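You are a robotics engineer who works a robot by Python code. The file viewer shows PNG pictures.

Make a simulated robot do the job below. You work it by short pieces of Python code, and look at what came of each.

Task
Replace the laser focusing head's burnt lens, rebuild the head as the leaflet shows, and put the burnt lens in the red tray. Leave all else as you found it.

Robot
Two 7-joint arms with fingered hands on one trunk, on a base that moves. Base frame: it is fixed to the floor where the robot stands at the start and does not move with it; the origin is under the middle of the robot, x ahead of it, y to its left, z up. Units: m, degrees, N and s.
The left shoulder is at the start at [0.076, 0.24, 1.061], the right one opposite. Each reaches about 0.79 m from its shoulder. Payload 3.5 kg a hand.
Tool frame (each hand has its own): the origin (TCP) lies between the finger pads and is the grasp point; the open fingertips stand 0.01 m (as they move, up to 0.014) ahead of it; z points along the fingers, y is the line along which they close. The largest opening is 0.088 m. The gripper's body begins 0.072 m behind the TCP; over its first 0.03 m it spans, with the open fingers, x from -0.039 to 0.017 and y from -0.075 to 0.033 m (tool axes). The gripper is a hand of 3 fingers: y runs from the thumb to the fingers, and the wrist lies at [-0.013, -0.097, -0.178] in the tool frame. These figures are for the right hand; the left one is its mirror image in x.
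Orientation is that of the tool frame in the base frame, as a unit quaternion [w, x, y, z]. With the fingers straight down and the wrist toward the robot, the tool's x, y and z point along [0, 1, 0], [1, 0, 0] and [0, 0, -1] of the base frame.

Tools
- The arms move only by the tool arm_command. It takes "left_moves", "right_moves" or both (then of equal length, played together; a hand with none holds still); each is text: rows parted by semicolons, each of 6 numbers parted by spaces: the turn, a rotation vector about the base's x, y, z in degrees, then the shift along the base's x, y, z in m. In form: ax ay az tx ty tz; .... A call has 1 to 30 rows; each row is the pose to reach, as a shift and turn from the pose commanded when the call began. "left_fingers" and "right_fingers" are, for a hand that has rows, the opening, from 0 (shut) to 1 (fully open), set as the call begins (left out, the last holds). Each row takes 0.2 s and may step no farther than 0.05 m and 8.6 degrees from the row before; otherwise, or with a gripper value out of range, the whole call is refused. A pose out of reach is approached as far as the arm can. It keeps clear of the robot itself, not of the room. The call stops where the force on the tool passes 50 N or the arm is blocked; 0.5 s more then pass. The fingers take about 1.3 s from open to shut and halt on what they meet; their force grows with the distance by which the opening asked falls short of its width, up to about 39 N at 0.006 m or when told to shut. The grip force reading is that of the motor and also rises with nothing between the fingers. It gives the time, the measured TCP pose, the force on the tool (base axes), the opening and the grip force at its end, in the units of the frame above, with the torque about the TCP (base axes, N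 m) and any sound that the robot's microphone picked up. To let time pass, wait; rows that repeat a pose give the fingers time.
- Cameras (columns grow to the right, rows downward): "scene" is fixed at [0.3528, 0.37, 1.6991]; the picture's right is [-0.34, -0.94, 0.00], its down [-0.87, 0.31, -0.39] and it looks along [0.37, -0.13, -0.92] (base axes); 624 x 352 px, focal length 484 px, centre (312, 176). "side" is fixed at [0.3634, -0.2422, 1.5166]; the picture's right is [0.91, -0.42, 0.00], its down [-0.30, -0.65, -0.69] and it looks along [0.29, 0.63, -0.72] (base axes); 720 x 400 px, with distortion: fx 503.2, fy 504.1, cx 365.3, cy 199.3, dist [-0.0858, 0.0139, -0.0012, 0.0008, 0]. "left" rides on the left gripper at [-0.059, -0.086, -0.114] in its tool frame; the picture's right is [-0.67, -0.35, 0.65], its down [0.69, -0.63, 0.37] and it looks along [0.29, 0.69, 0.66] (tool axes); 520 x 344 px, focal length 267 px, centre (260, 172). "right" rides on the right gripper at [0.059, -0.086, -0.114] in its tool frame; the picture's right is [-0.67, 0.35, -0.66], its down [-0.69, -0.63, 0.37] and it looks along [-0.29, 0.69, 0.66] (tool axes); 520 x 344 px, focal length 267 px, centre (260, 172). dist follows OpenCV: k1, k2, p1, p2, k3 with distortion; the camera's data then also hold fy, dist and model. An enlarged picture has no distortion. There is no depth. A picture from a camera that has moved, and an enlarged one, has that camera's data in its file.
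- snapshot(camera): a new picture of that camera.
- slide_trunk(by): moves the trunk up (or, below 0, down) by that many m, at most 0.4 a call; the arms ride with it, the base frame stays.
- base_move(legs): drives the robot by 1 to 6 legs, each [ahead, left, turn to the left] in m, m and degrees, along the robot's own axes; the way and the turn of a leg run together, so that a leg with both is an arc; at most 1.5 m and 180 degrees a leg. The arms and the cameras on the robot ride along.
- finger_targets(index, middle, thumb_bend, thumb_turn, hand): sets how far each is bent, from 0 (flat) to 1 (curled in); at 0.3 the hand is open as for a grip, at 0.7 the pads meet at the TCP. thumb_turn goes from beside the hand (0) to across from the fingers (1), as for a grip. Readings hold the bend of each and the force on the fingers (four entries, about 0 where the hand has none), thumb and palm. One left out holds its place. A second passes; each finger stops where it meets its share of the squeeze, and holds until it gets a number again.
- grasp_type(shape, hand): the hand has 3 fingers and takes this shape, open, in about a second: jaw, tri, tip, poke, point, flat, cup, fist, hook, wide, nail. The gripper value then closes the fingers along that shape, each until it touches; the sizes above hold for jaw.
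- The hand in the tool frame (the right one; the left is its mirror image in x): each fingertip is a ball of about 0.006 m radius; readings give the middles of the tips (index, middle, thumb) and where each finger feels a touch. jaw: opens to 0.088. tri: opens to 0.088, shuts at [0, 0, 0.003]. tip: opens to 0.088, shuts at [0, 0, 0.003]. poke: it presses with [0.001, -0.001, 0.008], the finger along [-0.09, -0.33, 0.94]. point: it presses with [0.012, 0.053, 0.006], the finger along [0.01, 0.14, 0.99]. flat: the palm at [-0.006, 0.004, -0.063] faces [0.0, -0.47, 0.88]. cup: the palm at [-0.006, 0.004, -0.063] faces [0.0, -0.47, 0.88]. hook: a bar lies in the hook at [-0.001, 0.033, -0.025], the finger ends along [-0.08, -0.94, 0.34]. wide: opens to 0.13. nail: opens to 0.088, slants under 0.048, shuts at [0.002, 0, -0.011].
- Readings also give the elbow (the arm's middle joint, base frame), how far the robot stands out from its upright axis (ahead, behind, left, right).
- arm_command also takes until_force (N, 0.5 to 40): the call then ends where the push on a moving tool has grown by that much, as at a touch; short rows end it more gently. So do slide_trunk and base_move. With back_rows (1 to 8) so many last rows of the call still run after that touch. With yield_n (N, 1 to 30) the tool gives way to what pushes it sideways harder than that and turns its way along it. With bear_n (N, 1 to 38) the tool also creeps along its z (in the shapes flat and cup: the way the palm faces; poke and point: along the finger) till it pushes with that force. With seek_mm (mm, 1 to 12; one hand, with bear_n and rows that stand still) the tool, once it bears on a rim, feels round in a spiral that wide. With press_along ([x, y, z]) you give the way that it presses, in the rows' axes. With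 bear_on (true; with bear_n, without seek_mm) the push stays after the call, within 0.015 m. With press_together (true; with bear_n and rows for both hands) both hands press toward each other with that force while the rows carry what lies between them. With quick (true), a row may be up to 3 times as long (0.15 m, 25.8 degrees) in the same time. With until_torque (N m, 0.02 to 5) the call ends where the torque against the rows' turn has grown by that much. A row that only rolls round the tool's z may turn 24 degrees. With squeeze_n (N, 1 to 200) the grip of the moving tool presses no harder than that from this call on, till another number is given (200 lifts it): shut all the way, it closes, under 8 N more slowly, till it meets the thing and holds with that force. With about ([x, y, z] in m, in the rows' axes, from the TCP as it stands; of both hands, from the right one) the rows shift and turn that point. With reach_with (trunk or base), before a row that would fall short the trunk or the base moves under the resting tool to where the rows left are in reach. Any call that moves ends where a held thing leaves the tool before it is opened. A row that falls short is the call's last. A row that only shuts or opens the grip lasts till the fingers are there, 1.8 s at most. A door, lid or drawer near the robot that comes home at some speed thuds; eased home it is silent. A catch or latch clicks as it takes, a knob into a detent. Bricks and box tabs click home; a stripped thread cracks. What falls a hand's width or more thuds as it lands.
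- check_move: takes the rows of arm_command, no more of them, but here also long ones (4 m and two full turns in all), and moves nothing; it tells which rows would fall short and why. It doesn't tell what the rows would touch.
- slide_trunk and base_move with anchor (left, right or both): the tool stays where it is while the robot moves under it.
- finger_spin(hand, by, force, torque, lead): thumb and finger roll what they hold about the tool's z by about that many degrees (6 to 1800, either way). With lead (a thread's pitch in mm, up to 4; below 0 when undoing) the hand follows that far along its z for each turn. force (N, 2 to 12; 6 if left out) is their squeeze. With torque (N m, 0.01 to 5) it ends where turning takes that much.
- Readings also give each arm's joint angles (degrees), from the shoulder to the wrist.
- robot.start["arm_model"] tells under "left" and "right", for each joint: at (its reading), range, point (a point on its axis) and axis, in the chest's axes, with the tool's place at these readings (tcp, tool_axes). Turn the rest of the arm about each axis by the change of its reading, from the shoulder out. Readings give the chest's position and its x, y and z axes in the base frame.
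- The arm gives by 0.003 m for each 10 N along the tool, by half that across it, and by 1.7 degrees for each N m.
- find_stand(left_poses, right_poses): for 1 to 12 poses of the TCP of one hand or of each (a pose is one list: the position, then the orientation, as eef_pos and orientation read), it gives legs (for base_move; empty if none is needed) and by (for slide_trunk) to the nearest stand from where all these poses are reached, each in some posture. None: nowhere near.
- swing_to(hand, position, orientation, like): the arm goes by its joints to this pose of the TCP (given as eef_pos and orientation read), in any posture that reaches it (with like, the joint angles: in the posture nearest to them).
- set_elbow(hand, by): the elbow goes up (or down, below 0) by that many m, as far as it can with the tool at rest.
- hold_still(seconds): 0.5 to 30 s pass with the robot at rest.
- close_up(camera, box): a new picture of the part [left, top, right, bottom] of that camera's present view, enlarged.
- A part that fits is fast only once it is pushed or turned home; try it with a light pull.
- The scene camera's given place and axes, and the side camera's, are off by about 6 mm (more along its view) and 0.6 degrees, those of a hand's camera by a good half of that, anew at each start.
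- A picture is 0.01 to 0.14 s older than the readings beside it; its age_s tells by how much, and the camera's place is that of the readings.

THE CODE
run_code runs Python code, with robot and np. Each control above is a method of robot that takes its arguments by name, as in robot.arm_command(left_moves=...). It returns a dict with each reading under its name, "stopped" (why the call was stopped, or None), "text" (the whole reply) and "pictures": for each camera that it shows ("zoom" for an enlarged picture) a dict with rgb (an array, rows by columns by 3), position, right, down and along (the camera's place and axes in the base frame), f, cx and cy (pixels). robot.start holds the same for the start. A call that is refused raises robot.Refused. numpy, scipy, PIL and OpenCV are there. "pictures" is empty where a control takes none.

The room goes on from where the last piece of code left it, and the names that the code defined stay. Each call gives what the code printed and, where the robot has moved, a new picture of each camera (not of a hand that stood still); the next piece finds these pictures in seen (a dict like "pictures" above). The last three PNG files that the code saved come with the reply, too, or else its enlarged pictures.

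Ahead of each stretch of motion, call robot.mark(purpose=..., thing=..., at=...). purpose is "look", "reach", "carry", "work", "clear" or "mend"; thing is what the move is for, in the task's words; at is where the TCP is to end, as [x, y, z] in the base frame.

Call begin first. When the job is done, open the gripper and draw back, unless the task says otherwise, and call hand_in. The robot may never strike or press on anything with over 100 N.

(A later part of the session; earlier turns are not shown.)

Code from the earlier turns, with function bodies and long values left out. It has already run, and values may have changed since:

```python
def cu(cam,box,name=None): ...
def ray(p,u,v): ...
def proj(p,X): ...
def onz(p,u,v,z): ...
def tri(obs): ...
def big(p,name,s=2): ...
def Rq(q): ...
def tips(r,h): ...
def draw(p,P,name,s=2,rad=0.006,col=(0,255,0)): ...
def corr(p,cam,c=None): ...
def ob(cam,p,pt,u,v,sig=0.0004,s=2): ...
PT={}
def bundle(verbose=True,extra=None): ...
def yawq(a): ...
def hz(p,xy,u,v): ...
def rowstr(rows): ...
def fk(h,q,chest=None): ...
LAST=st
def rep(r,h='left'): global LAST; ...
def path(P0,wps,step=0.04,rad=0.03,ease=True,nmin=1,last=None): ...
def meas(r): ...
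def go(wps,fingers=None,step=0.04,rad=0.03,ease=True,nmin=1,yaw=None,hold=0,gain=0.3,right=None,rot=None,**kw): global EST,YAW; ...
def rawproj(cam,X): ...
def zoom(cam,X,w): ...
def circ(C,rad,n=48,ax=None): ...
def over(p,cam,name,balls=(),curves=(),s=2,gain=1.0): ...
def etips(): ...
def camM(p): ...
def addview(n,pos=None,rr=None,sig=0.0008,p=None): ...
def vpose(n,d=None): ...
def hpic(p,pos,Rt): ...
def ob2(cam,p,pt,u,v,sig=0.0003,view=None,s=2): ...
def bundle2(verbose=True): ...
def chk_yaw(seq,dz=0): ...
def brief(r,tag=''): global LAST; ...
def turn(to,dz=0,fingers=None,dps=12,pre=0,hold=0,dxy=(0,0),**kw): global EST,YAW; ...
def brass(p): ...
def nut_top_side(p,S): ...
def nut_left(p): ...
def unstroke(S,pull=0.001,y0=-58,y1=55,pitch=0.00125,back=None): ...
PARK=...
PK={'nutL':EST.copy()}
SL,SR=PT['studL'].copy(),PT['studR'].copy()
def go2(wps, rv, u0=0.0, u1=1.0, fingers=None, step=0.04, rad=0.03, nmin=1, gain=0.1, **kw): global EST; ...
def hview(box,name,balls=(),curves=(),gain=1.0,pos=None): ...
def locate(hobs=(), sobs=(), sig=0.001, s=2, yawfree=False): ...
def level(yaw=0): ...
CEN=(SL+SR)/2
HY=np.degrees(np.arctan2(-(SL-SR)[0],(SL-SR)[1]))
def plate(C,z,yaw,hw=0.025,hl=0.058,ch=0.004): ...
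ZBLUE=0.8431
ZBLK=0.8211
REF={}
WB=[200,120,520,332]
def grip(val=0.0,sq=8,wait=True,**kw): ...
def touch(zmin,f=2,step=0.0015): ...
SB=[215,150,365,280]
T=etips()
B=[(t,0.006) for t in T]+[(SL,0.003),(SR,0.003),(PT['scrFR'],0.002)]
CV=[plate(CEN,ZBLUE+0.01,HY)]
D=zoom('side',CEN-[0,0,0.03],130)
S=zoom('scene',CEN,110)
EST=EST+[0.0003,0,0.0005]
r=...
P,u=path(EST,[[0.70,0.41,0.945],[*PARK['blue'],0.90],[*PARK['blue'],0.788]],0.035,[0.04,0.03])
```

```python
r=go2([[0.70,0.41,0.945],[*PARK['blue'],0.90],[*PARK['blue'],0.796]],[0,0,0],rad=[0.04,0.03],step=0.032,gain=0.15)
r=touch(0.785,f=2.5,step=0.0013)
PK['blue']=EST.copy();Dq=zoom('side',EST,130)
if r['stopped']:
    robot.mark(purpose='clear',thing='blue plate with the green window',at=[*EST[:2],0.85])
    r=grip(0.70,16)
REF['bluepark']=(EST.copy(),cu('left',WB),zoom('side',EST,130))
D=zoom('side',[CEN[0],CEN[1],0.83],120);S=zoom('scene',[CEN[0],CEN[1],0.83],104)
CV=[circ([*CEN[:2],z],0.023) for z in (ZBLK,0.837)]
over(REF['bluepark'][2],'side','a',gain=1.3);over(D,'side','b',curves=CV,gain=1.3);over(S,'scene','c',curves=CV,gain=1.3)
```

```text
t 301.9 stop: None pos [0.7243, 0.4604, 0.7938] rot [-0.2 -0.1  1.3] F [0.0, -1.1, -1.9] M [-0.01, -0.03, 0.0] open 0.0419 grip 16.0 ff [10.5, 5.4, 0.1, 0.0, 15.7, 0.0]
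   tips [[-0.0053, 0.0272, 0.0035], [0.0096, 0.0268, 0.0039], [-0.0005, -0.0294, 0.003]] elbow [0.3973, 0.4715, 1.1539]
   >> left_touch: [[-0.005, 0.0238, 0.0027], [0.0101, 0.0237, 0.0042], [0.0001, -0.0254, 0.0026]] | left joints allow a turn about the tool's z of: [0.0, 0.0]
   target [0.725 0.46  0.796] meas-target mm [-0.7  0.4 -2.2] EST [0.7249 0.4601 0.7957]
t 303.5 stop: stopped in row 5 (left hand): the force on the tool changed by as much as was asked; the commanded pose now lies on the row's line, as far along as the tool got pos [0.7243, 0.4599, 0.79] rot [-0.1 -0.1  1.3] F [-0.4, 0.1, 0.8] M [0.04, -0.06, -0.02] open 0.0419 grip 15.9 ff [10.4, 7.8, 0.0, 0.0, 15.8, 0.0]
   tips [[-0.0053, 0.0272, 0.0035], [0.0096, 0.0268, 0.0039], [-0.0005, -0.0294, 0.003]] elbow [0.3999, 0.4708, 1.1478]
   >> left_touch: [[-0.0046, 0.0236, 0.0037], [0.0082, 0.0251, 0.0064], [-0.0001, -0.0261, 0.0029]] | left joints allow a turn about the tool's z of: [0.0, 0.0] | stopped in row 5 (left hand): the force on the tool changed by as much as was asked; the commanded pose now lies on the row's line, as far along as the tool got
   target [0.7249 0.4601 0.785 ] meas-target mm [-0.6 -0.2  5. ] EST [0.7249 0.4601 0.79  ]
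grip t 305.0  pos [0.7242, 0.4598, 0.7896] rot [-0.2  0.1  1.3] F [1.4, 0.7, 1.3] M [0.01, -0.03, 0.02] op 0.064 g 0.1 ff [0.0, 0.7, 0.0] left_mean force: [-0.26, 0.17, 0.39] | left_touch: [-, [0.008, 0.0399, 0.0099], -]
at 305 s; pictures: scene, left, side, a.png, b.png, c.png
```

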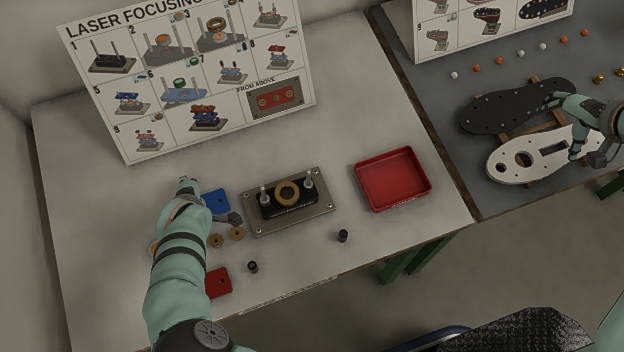

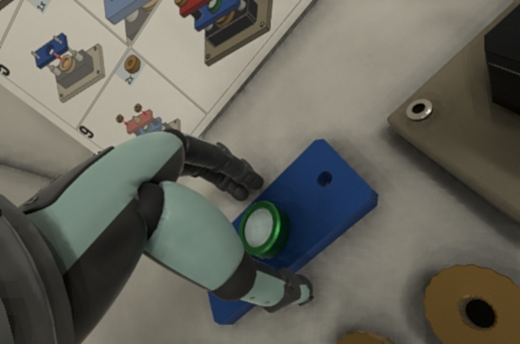

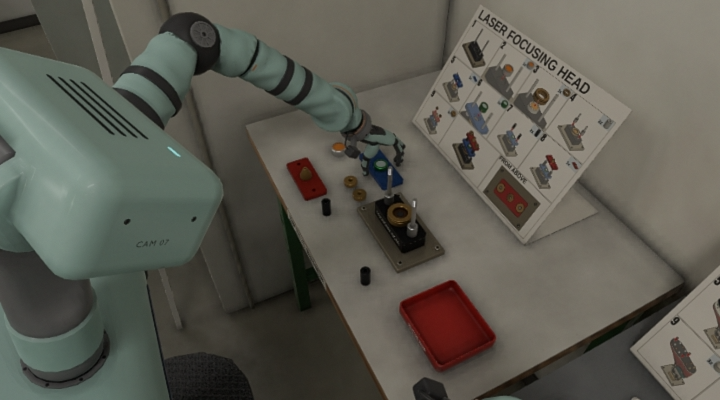

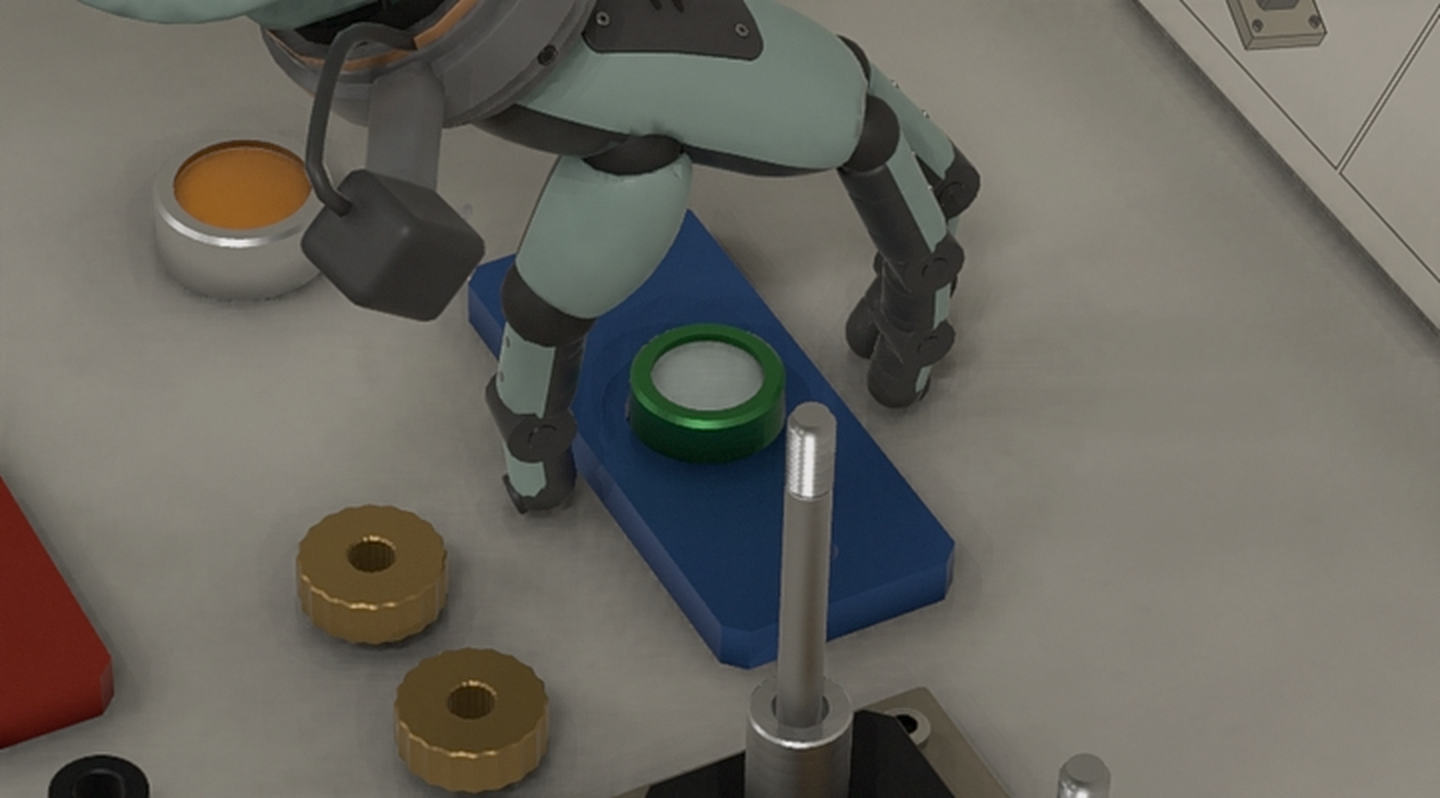

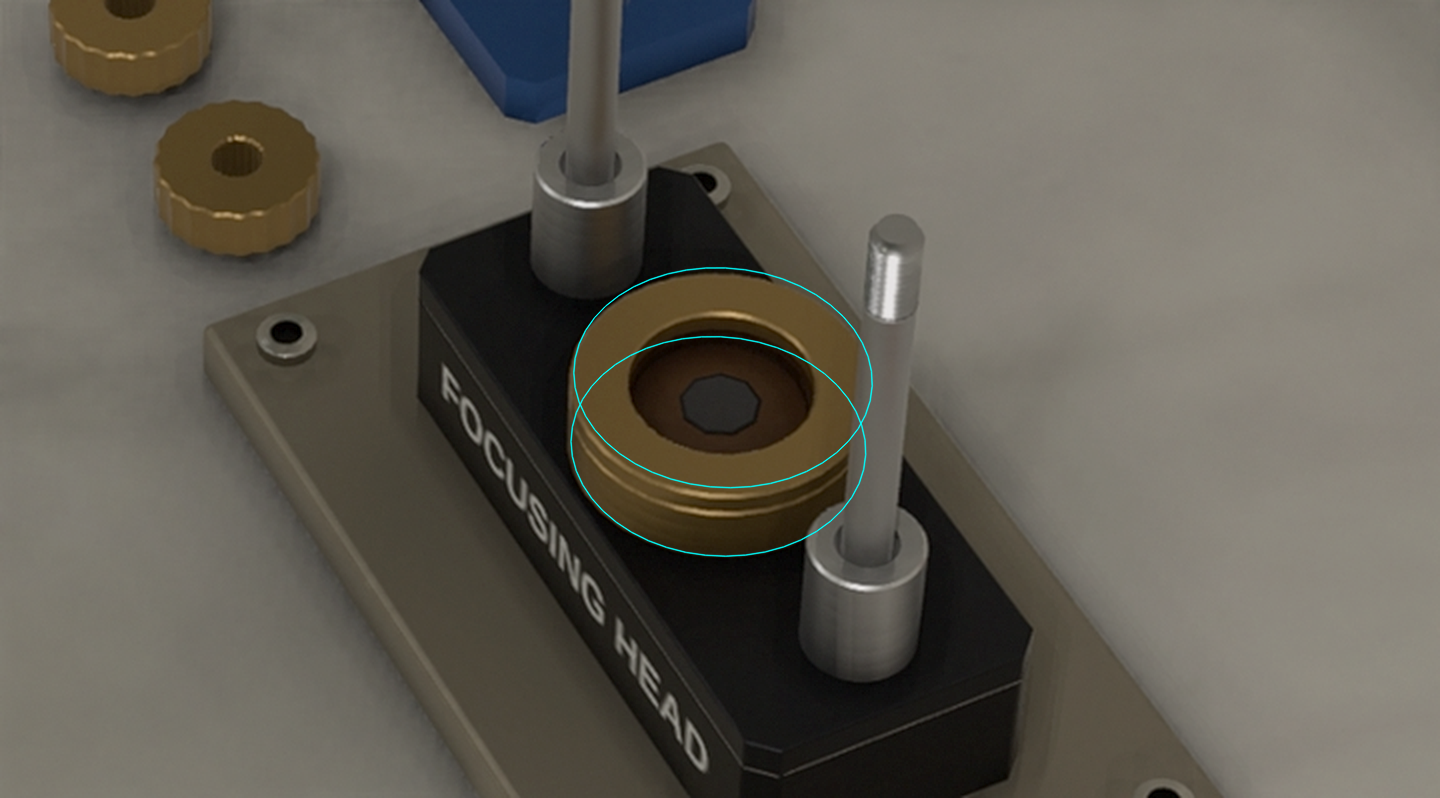

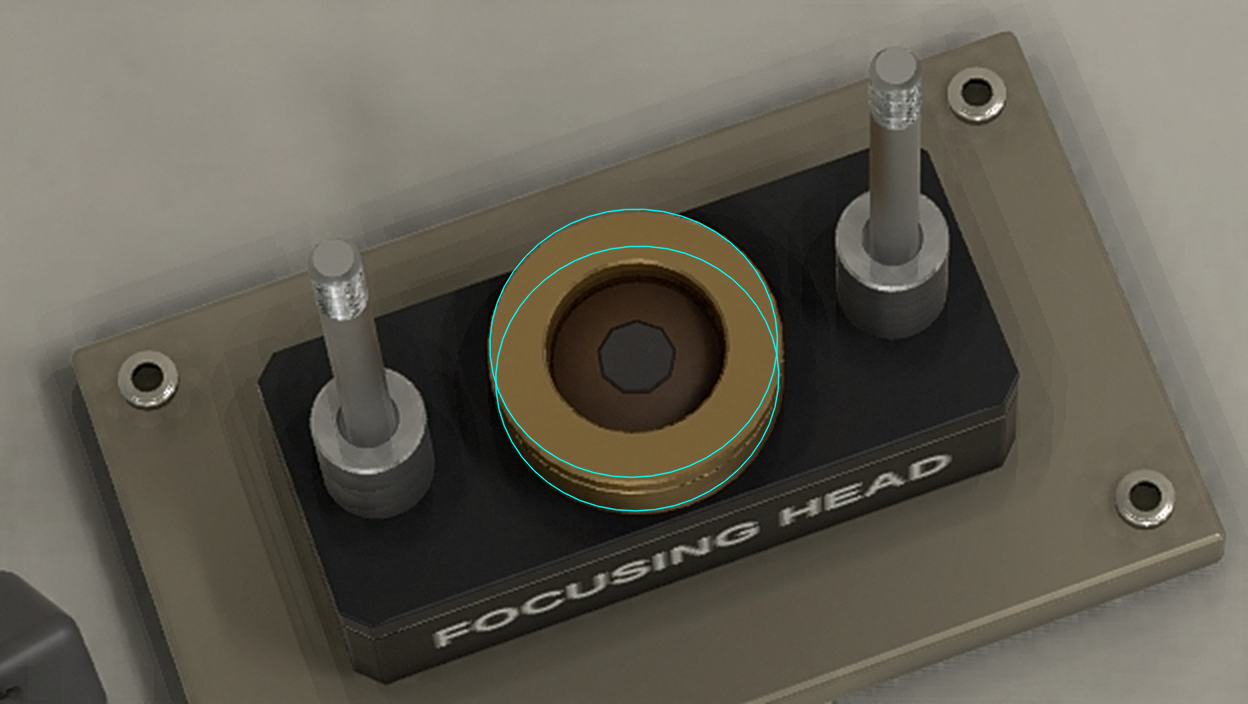

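```python
RING0=(D,S);PK['blue']=np.array([0.7246,0.460,0.7899]);EST=PK['blue'].copy()
robot.mark(purpose='reach',thing='brass retaining ring',at=[CEN[0],CEN[1],0.8325])
G=np.array([CEN[0]+0.0015,CEN[1]-0.0018])
r=go2([[*EST[:2],0.945],[*G,0.945],[*G,0.89]],level(HY),rad=[0.045,0.02],gain=0.2,fingers=0.67)
r=go([[*G,0.8325]],step=0.018,gain=0.15)
T=etips();B=[(t,0.006) for t in T]+[(SL,0.003),(SR,0.003),(PT['scrFR'],0.002)]
CV=[circ([*CEN[:2],z],0.0235) for z in (ZBLK,0.836)]
q,A=hview(WB,'a',B,CV,gain=1.3);D=zoom('side',[CEN[0],CEN[1],0.84],130);over(D,'side','b',B,CV,gain=1.3)
S=zoom('scene',CEN,110);over(S,'scene','c',gain=1.3)
```

```text
t 308.5 stop: None pos [0.6784, 0.2865, 0.8895] rot [-0.1  0.1  1.3] F [-0.3, -0.8, 0.1] M [-0.01, -0.01, 0.01] open 0.06 grip 0.1 ff [0.1, 0.0, 0.1, 0.1, 0.0, 0.0]
   tips [[-0.0041, 0.0348, 0.0036], [0.0091, 0.0356, 0.0025], [-0.0001, -0.0355, 0.0033]] elbow [0.3821, 0.451, 1.2152]
   >> left joints allow a turn about the tool's z of: [20.0, -30.0]
   target [0.6786 0.2882 0.89  ] meas-target mm [-0.2 -1.7 -0.5] EST [0.6785 0.2879 0.8899]
t 310.1 stop: None pos [0.6794, 0.2869, 0.8334] rot [-0.1  0.1  1.3] F [-0.6, -1.0, -0.6] M [0.0, 0.0, -0.02] open 0.06 grip 0.1 ff [0.0, 0.0, 0.0, 0.1, 0.1, 0.0]
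   tips [[-0.0041, 0.0348, 0.0036], [0.0091, 0.0356, 0.0025], [-0.0001, -0.0355, 0.0033]] elbow [0.4067, 0.4446, 1.188]
   >> left joints allow a turn about the tool's z of: [20.0, -10.0]
   target [0.6786 0.2882 0.8325] meas-target mm [ 0.8 -1.3  0.9] EST [0.6787 0.288  0.8326]
at 310 s; pictures: scene, left, side, a.png, b.png, c.png
```

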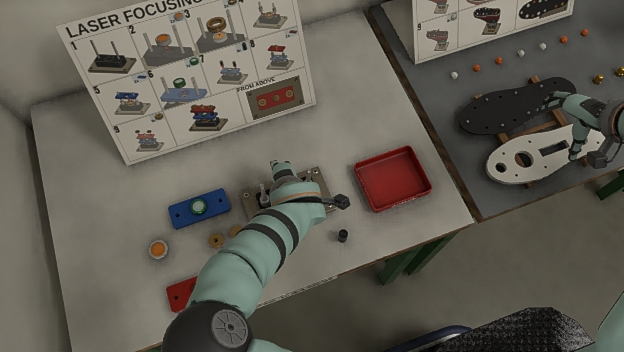

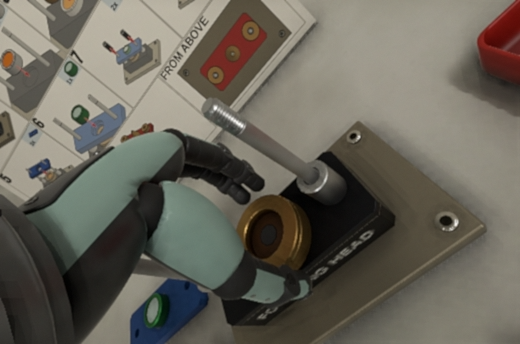

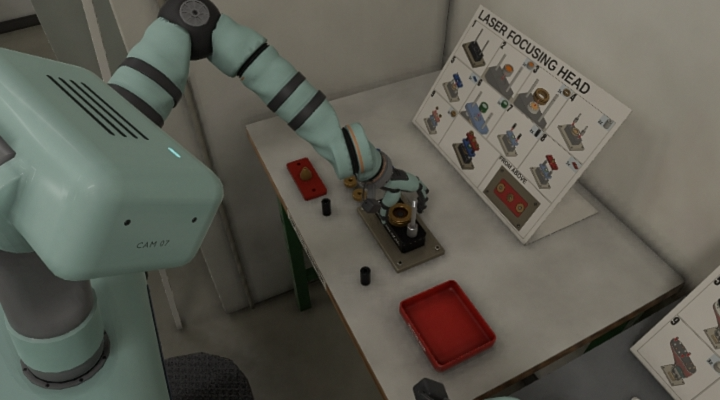

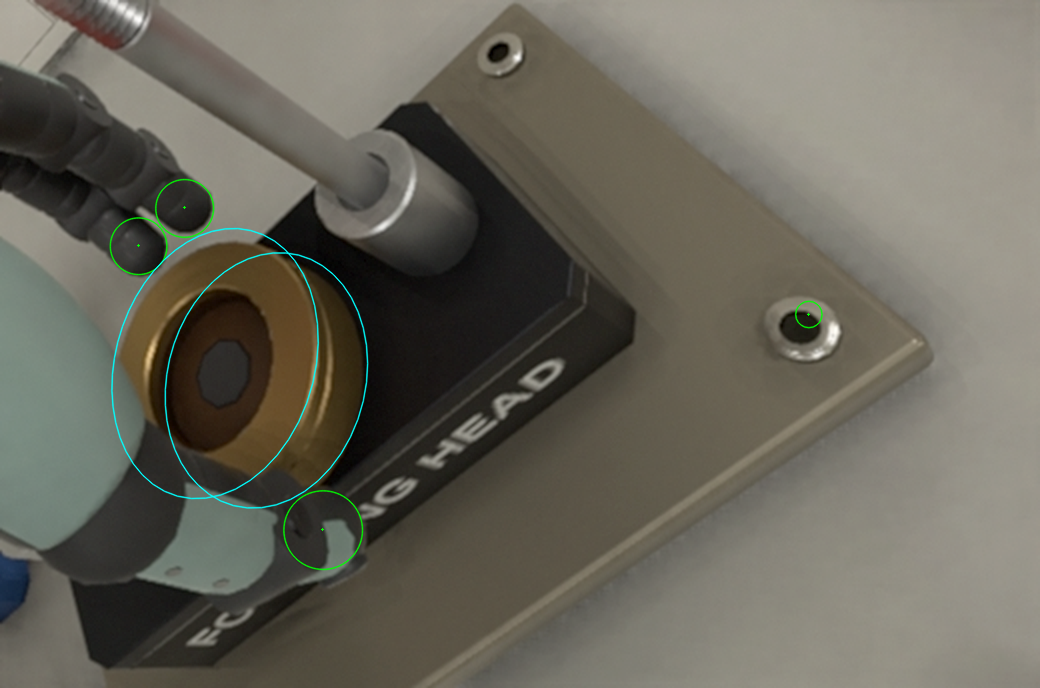

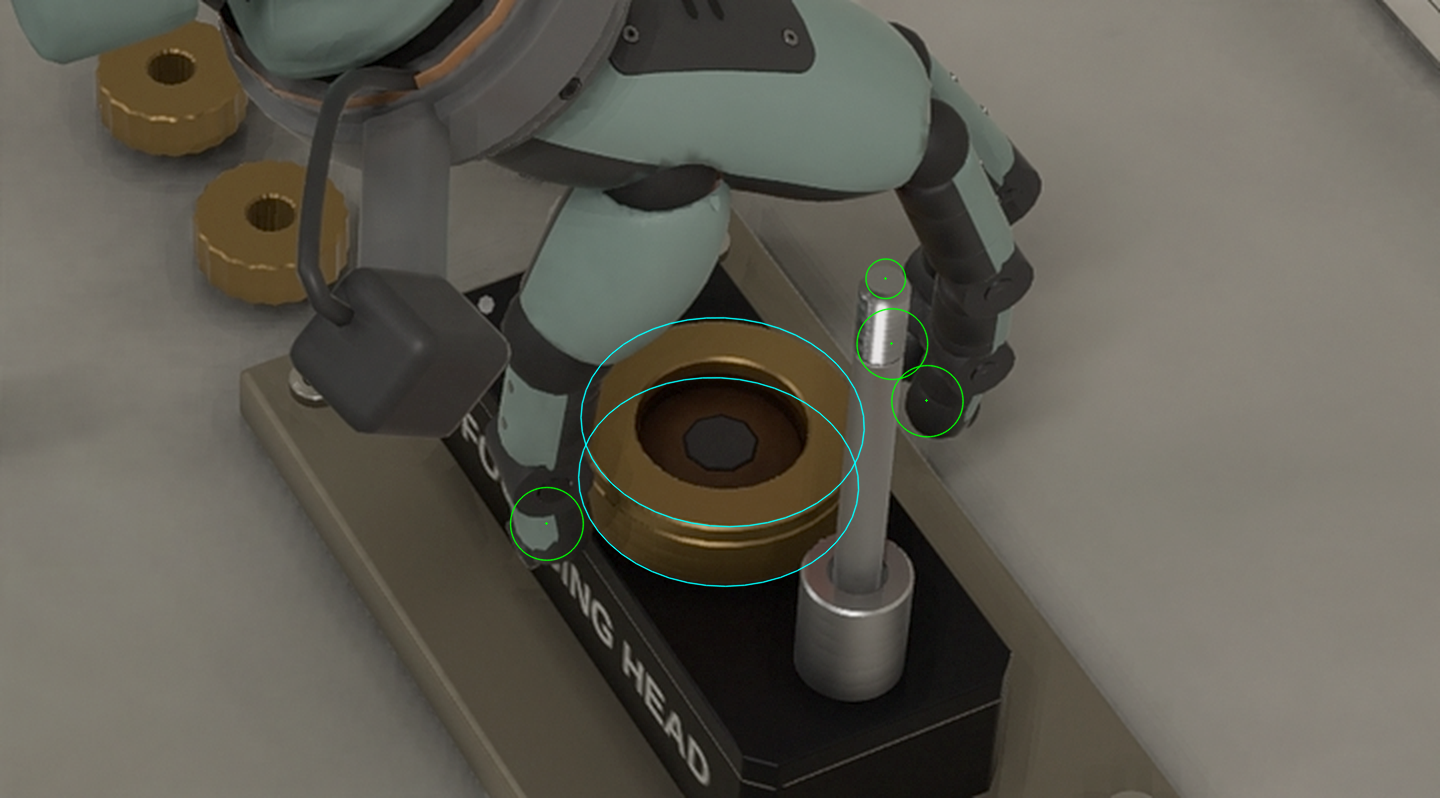

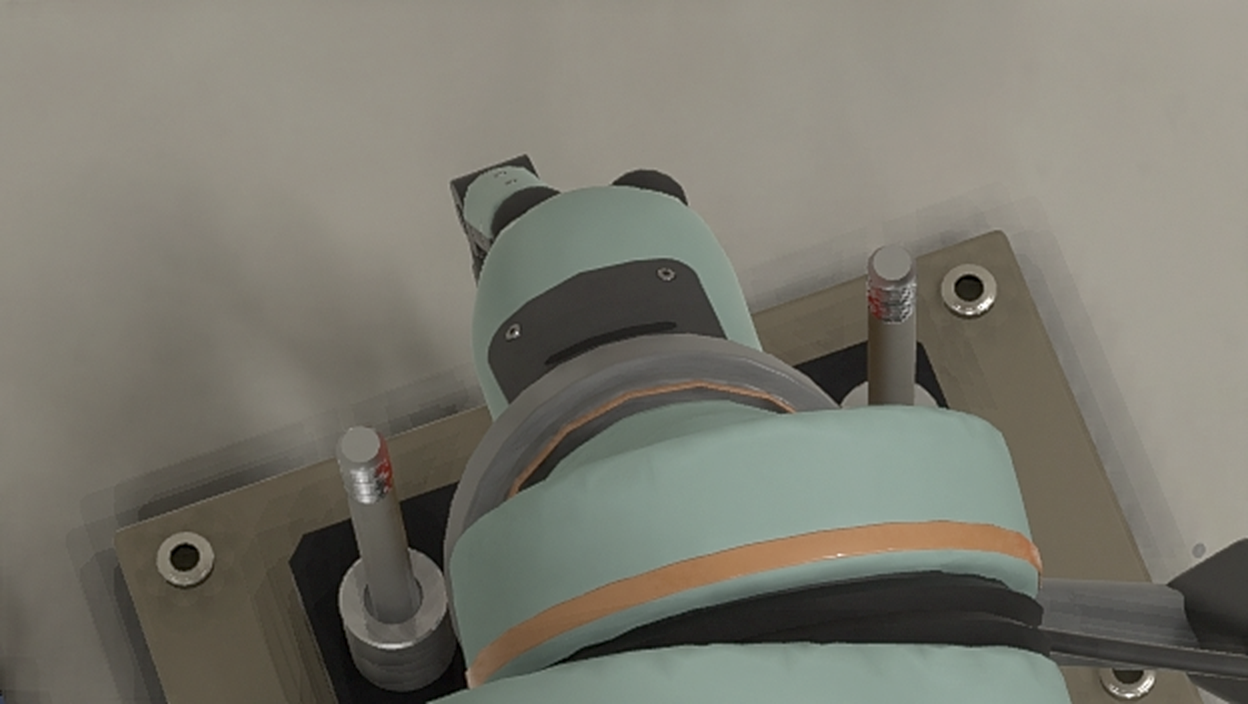

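```python
EST=locate([(A,PT['scrFR'],800,326),(A,PT['scrBR'],498,52)],[(D,np.array(LAST['left_fingertips'][2]),550,530),(D,np.array(LAST['left_fingertips'][0]),938,404)])
def grip_at(T,sq):
    global EST
    d=np.array(T)-EST
    r=brief(robot.arm_command(left_moves=rowstr([[0,0,0,*d]]*5),left_fingers=0.0,squeeze_n=sq),'grip');EST=np.array(T,float)
    n=0
    while r['left_finger forces'][4]<0.6*sq and n<3:
        r=brief(robot.hold_still(seconds=0.5),'wait');n+=1
    return r
r=grip_at([*G,0.8328],12);print(r['left_fingertips'])
REF['ring0']=(EST.copy(),cu('left',WB),zoom('side',[CEN[0],CEN[1],0.84],130))
if r['left_finger forces'][4]>6:
    robot.mark(purpose='carry',thing='brass retaining ring',at=[*PARK['ring'],0.792])
    r=go([EST+[0,0,0.032]],step=0.01,gain=0.1)
    REF['ring1']=(EST.copy(),cu('left',WB),zoom('side',[CEN[0],CEN[1],0.84],130))
    over(REF['ring0'][1],'left','a',gain=1.3);over(REF['ring1'][1],'left','b',gain=1.3);over(REF['ring1'][2],'side','c',gain=1.3)
```

```text
locate: shift mm [ 0.357  -2.4046  0.8034] deg [-0.0197 -0.0074 -0.0536] res [-1.2  0.5  1.8 -1.6  1.3 -0.  -0.3  0.7]
grip t 312.1  pos [0.6791, 0.2898, 0.8314] rot [-0.1 -0.1  1.3] F [0.1, -0.2, 0.2] M [-0.01, -0.04, 0.0] op 0.0374 g 12.1 ff [7.8, 3.9, 11.5] left_mean force: [0.05, 0.0, 0.13] | left_touch: [[-0.0041, 0.0204, 0.0026], [0.0088, 0.0195, 0.003], [0.0008, -0.0262, 0.0017]]
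[[-0.0053, 0.0235, 0.0027], [0.0086, 0.0233, 0.0026], [0.0001, -0.0285, 0.0028]]
t 313.4 stop: None pos [0.6779, 0.2903, 0.8625] rot [-0.1  0.1  1.3] F [0.7, -0.2, -0.3] M [-0.02, 0.04, 0.01] open 0.0373 grip 11.7 ff [7.7, 4.3, 0.0, 0.0, 11.5, 0.0]
   tips [[-0.0053, 0.0235, 0.0027], [0.0088, 0.0227, 0.004], [0.0001, -0.0285, 0.0028]] elbow [0.3941, 0.452, 1.2028]
   >> left_touch: [[-0.0044, 0.0202, 0.0032], [0.0079, 0.0186, 0.0032], [0.0014, -0.0254, 0.0021]] | left joints allow a turn about the tool's z of: [20.0, -30.0]
   target [0.6786 0.2882 0.8648] meas-target mm [-0.7  2.1 -2.3] EST [0.6785 0.2884 0.8646]
at 313 s; pictures: scene, left, side, a.png, b.png, c.png
```

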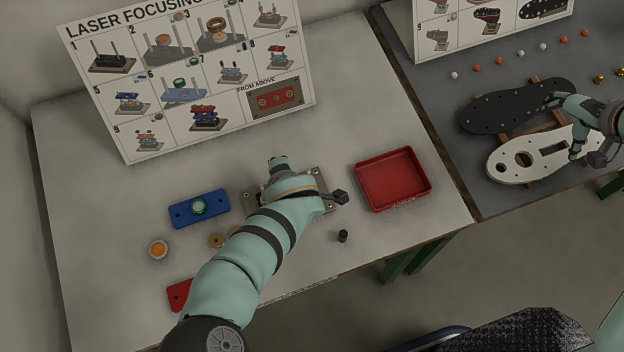

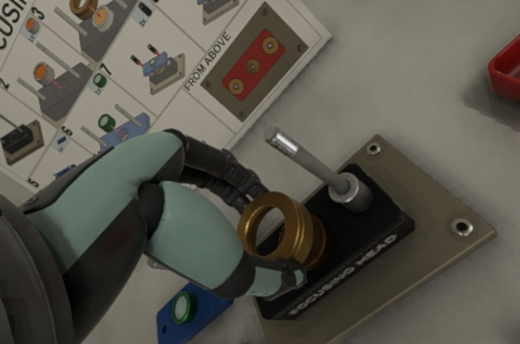

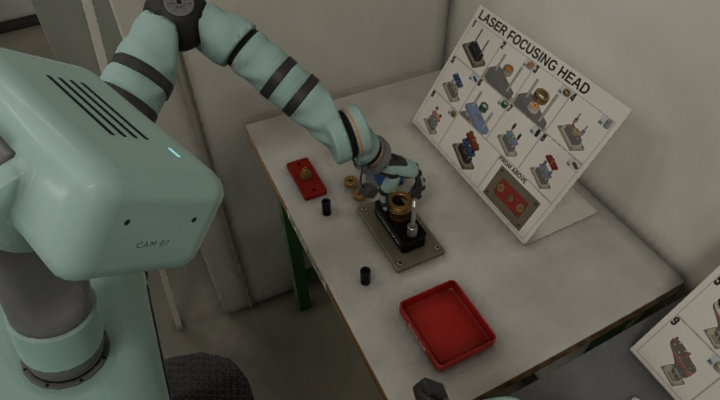

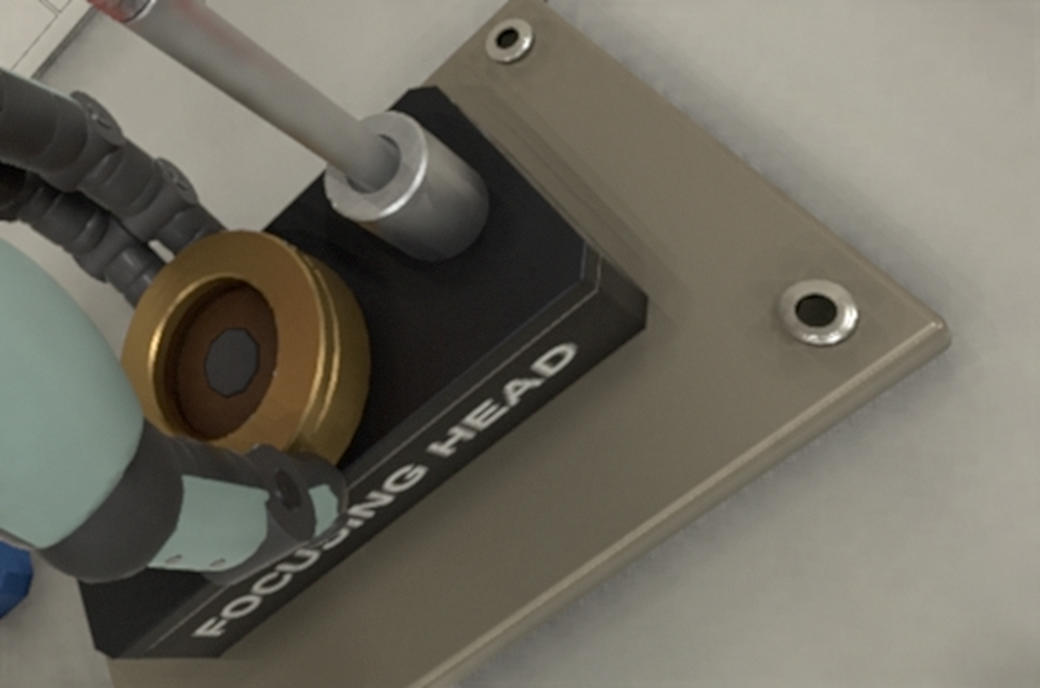

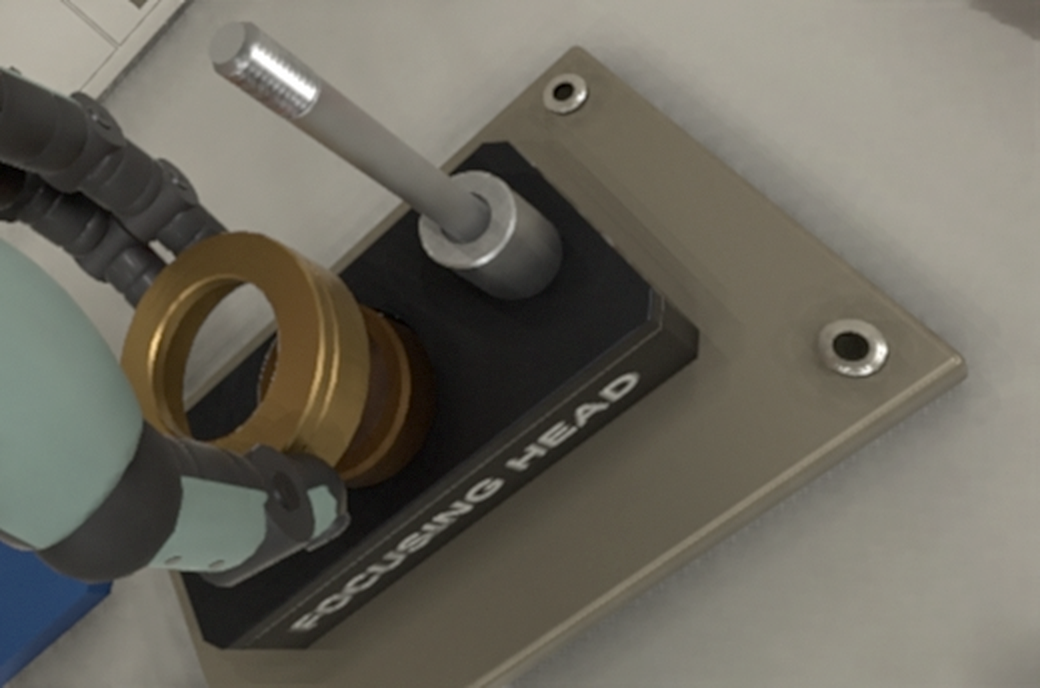

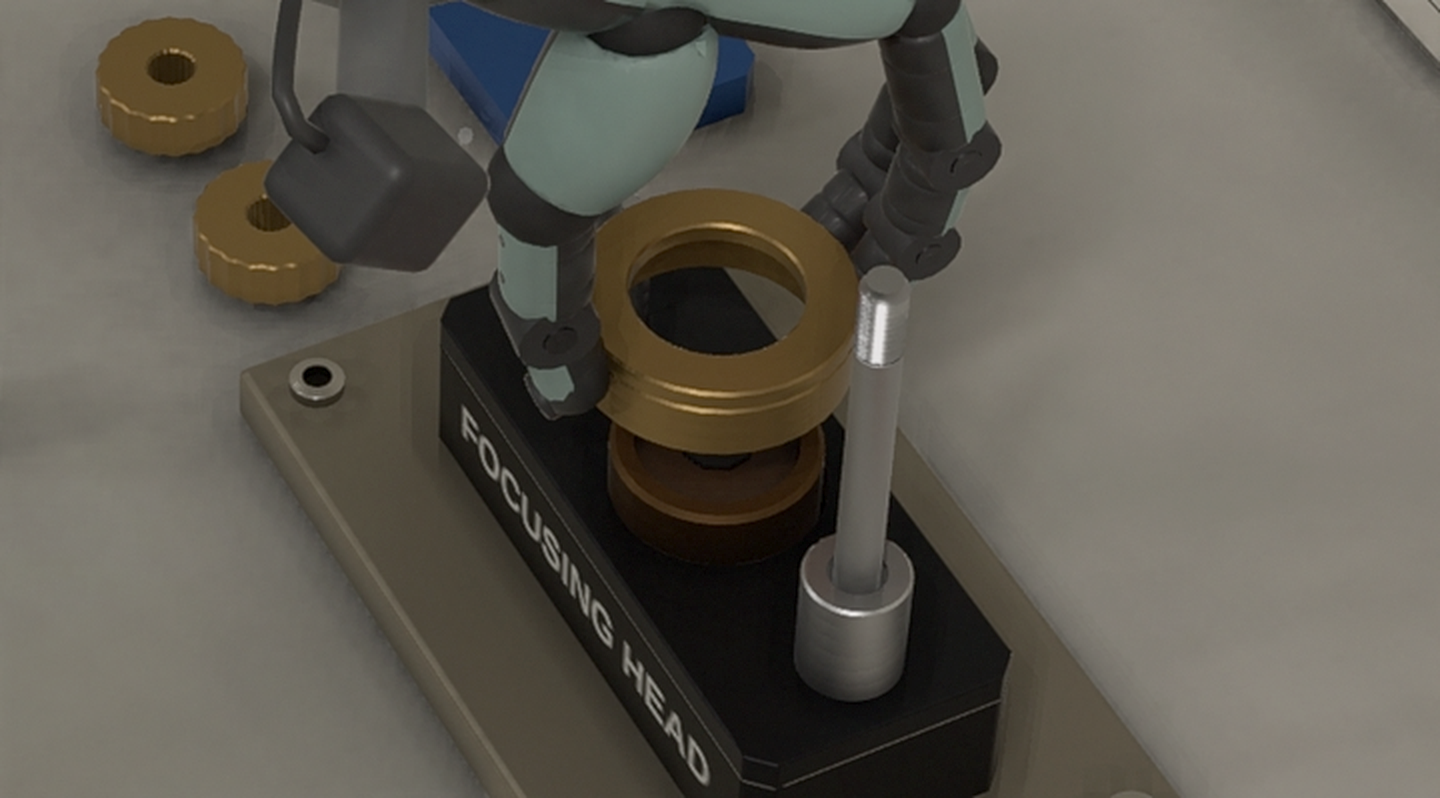

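```python
EST=np.array([0.6784,0.2897,0.8633])
wp=[[0.598,0.292,0.866],[*PARK['ring'],0.84],[*PARK['ring'],0.797]]
P,u=path(EST,wp+[[*PARK['ring'],0.788]],0.035,[0.025,0.025,0.001])
t=robot.check_move(left_moves=rowstr([[0,0,0,*(p-EST)] for p in P]))['text'].split('\n')[0];print(t)
if 'every row' in t:
    r=go2(wp,[0,0,0],rad=[0.025,0.025],step=0.032,gain=0.2)
    r=touch(0.785,f=2,step=0.0013)
    PK['ring']=EST.copy()
    if r['stopped']:
        robot.mark(purpose='clear',thing='brass retaining ring',at=[*EST[:2],0.85])
        r=grip(0.66,12)
    REF['ringpark']=(EST.copy(),cu('left',WB),zoom('side',EST,130))
    D=zoom('side',[CEN[0],CEN[1],0.83],120);S=zoom('scene',[CEN[0],CEN[1],0.83],104);LENS0=(D,S)
    CV=[circ([*CEN[:2],z],0.018) for z in (ZBLK,0.832)]
    over(REF['ringpark'][2],'side','a',gain=1.3);over(D,'side','b',curves=CV,gain=1.5);over(S,'scene','c',curves=CV,gain=1.5)
```

```text
every row is in reach
t 315.6 stop: None pos [0.5696, 0.3301, 0.7981] rot [-0.2 -0.1  1.3] F [-0.8, -0.3, -0.8] M [-0.04, 0.02, -0.01] open 0.0372 grip 12.0 ff [7.7, 4.4, 0.0, 0.0, 11.6, 0.0]
   tips [[-0.0053, 0.0235, 0.0027], [0.0088, 0.0227, 0.004], [0.0001, -0.0285, 0.0028]] elbow [0.3491, 0.5032, 1.1822]
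   >> left_touch: [[-0.0043, 0.02, 0.0032], [0.0086, 0.0193, 0.0038], [0.0008, -0.0262, 0.002]] | left joints allow a turn about the tool's z of: [120.0, -50.0]
   target [0.572 0.328 0.797] meas-target mm [-2.4  2.1  1.1] EST [0.5715 0.3284 0.7972]
t 317.8 stop: stopped in row 8 (left hand): the force on the tool changed by as much as was asked; the commanded pose now lies on the row's line, as far along as the tool got pos [0.5715, 0.329, 0.7916] rot [-0.1 -0.1  1.3] F [0.3, 0.9, -0.4] M [0.02, -0.01, 0.02] open 0.0372 grip 12.2 ff [7.7, 3.9, 0.0, 0.0, 10.8, 0.0]
   tips [[-0.0053, 0.0235, 0.0027], [0.0088, 0.0227, 0.004], [0.0001, -0.0285, 0.0028]] elbow [0.3535, 0.5011, 1.1796]
   >> left_touch: [[-0.004, 0.02, 0.0035], [0.0081, 0.0189, 0.0039], [0.0012, -0.0256, 0.0024]] | left joints allow a turn about the tool's z of: [120.0, -50.0] | stopped in row 8 (left hand): the force on the tool changed by as much as was asked; the commanded pose now lies on the row's line, as far along as the tool got
   target [0.5715 0.3284 0.785 ] meas-target mm [-0.   0.6  6.6] EST [0.5715 0.3284 0.7916]
grip t 319.2  pos [0.5715, 0.3295, 0.7911] rot [-0.1  0.1  1.3] F [-0.5, 0.3, -0.4] M [0.02, -0.01, 0.04] op 0.059 g 0.0 ff [0.0, 0.0, 0.0] left_mean force: [0.16, -0.23, 0.43]
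at 319 s; pictures: scene, left, side, a.png, b.png, c.png
```

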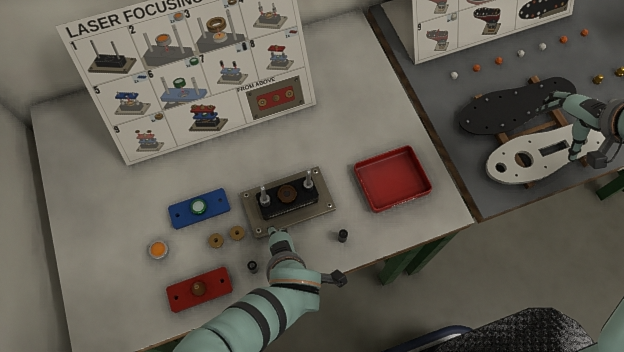

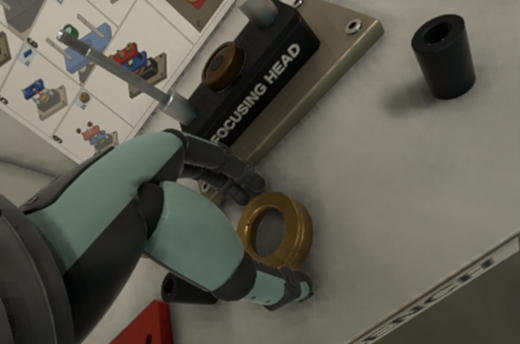

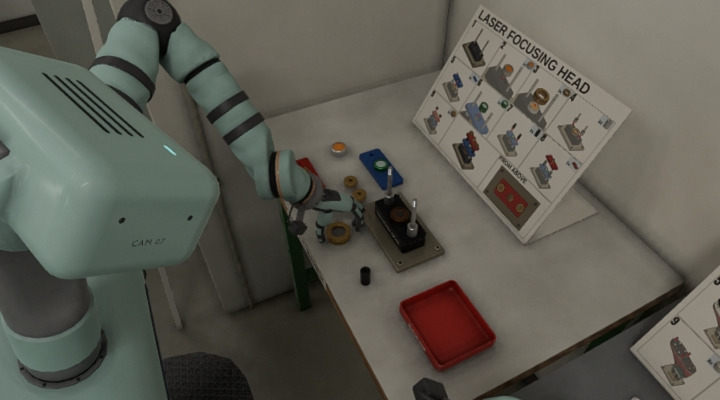

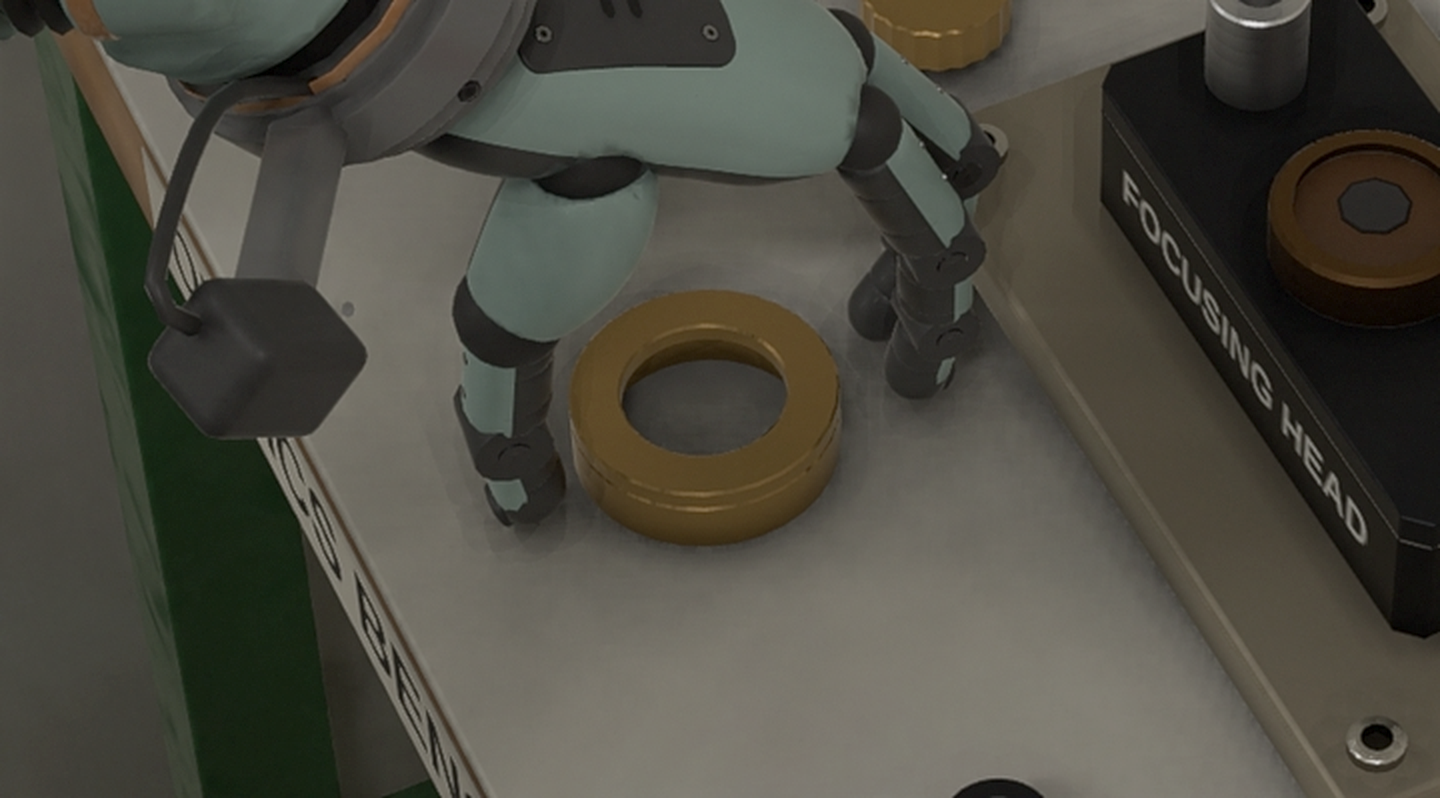

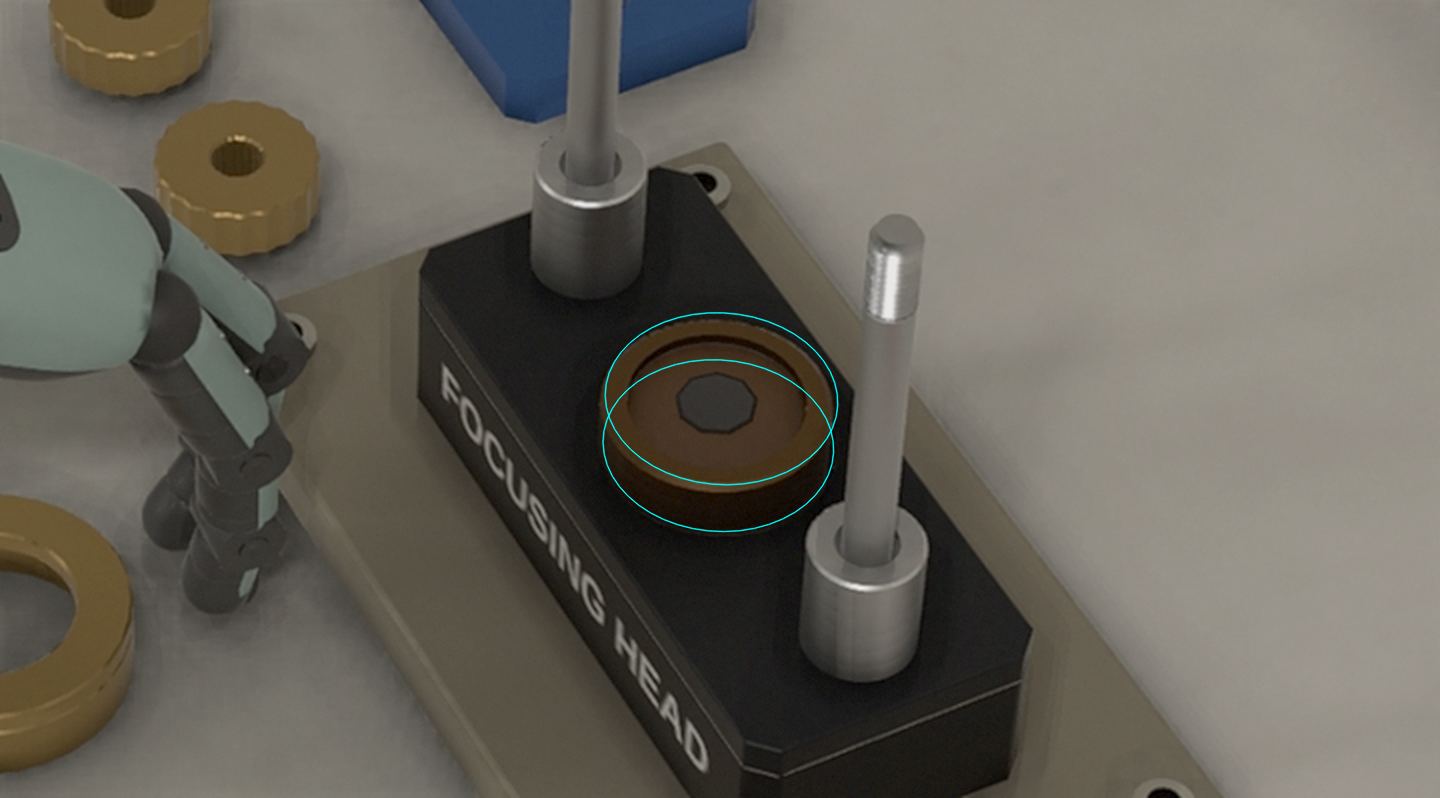

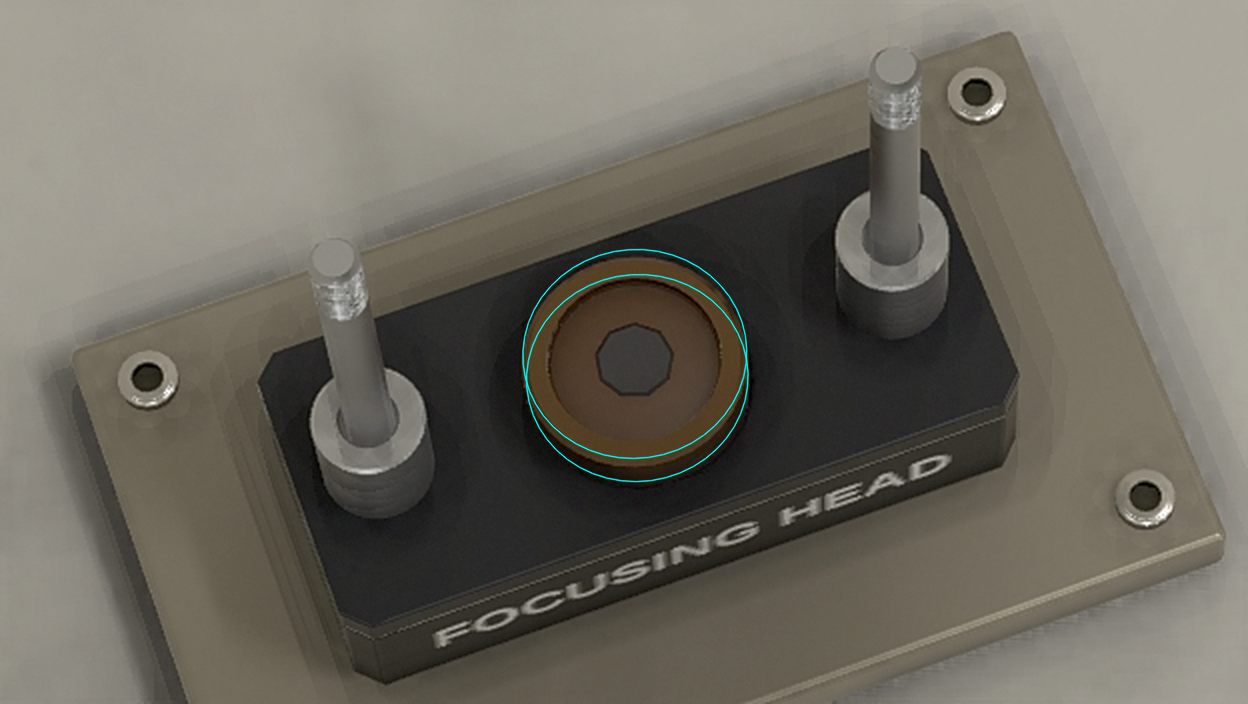

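```python
EST=np.array([0.5714,0.3289,0.7914]);PK['ring']=EST.copy()
robot.mark(purpose='reach',thing='burnt lens',at=[CEN[0],CEN[1],0.8314])
G=np.array([CEN[0]+0.0012,CEN[1]-0.0013])
r=go2([[*EST[:2],0.835],[0.592,G[1],0.862],[*G,0.862],[*G,0.8315]],level(HY),rad=[0.025,0.02,0.018],step=0.032,gain=0.2)
T=etips();B=[(t,0.006) for t in T]+[(SL,0.003),(SR,0.003),(PT['scrFR'],0.002)]
CV=[circ([CEN[0]-0.0006,CEN[1],z],0.018) for z in (ZBLK,0.8308)]
q,A=hview([200,150,400,310],'a',B,CV,gain=1.5);D=zoom('side',[CEN[0],CEN[1],0.83],120);over(D,'side','b',B,CV,gain=1.5)
```

```text
t 321.5 stop: None pos [0.678, 0.2879, 0.8312] rot [-0.1  0.1  1.3] F [-0.1, 0.6, 0.3] M [0.0, 0.01, 0.03] open 0.0589 grip 0.1 ff [0.0, 0.1, 0.1, 0.0, 0.1, 0.1]
   tips [[-0.0047, 0.0347, 0.0043], [0.0106, 0.0347, 0.003], [0.0006, -0.0359, 0.0032]] elbow [0.4065, 0.4491, 1.1874]
   >> left joints allow a turn about the tool's z of: [20.0, -10.0]
   target [0.6783 0.2887 0.8315] meas-target mm [-0.3 -0.8 -0.3] EST [0.6782 0.2886 0.8314]
at 321 s; pictures: scene, left, side, a.png, b.png
```

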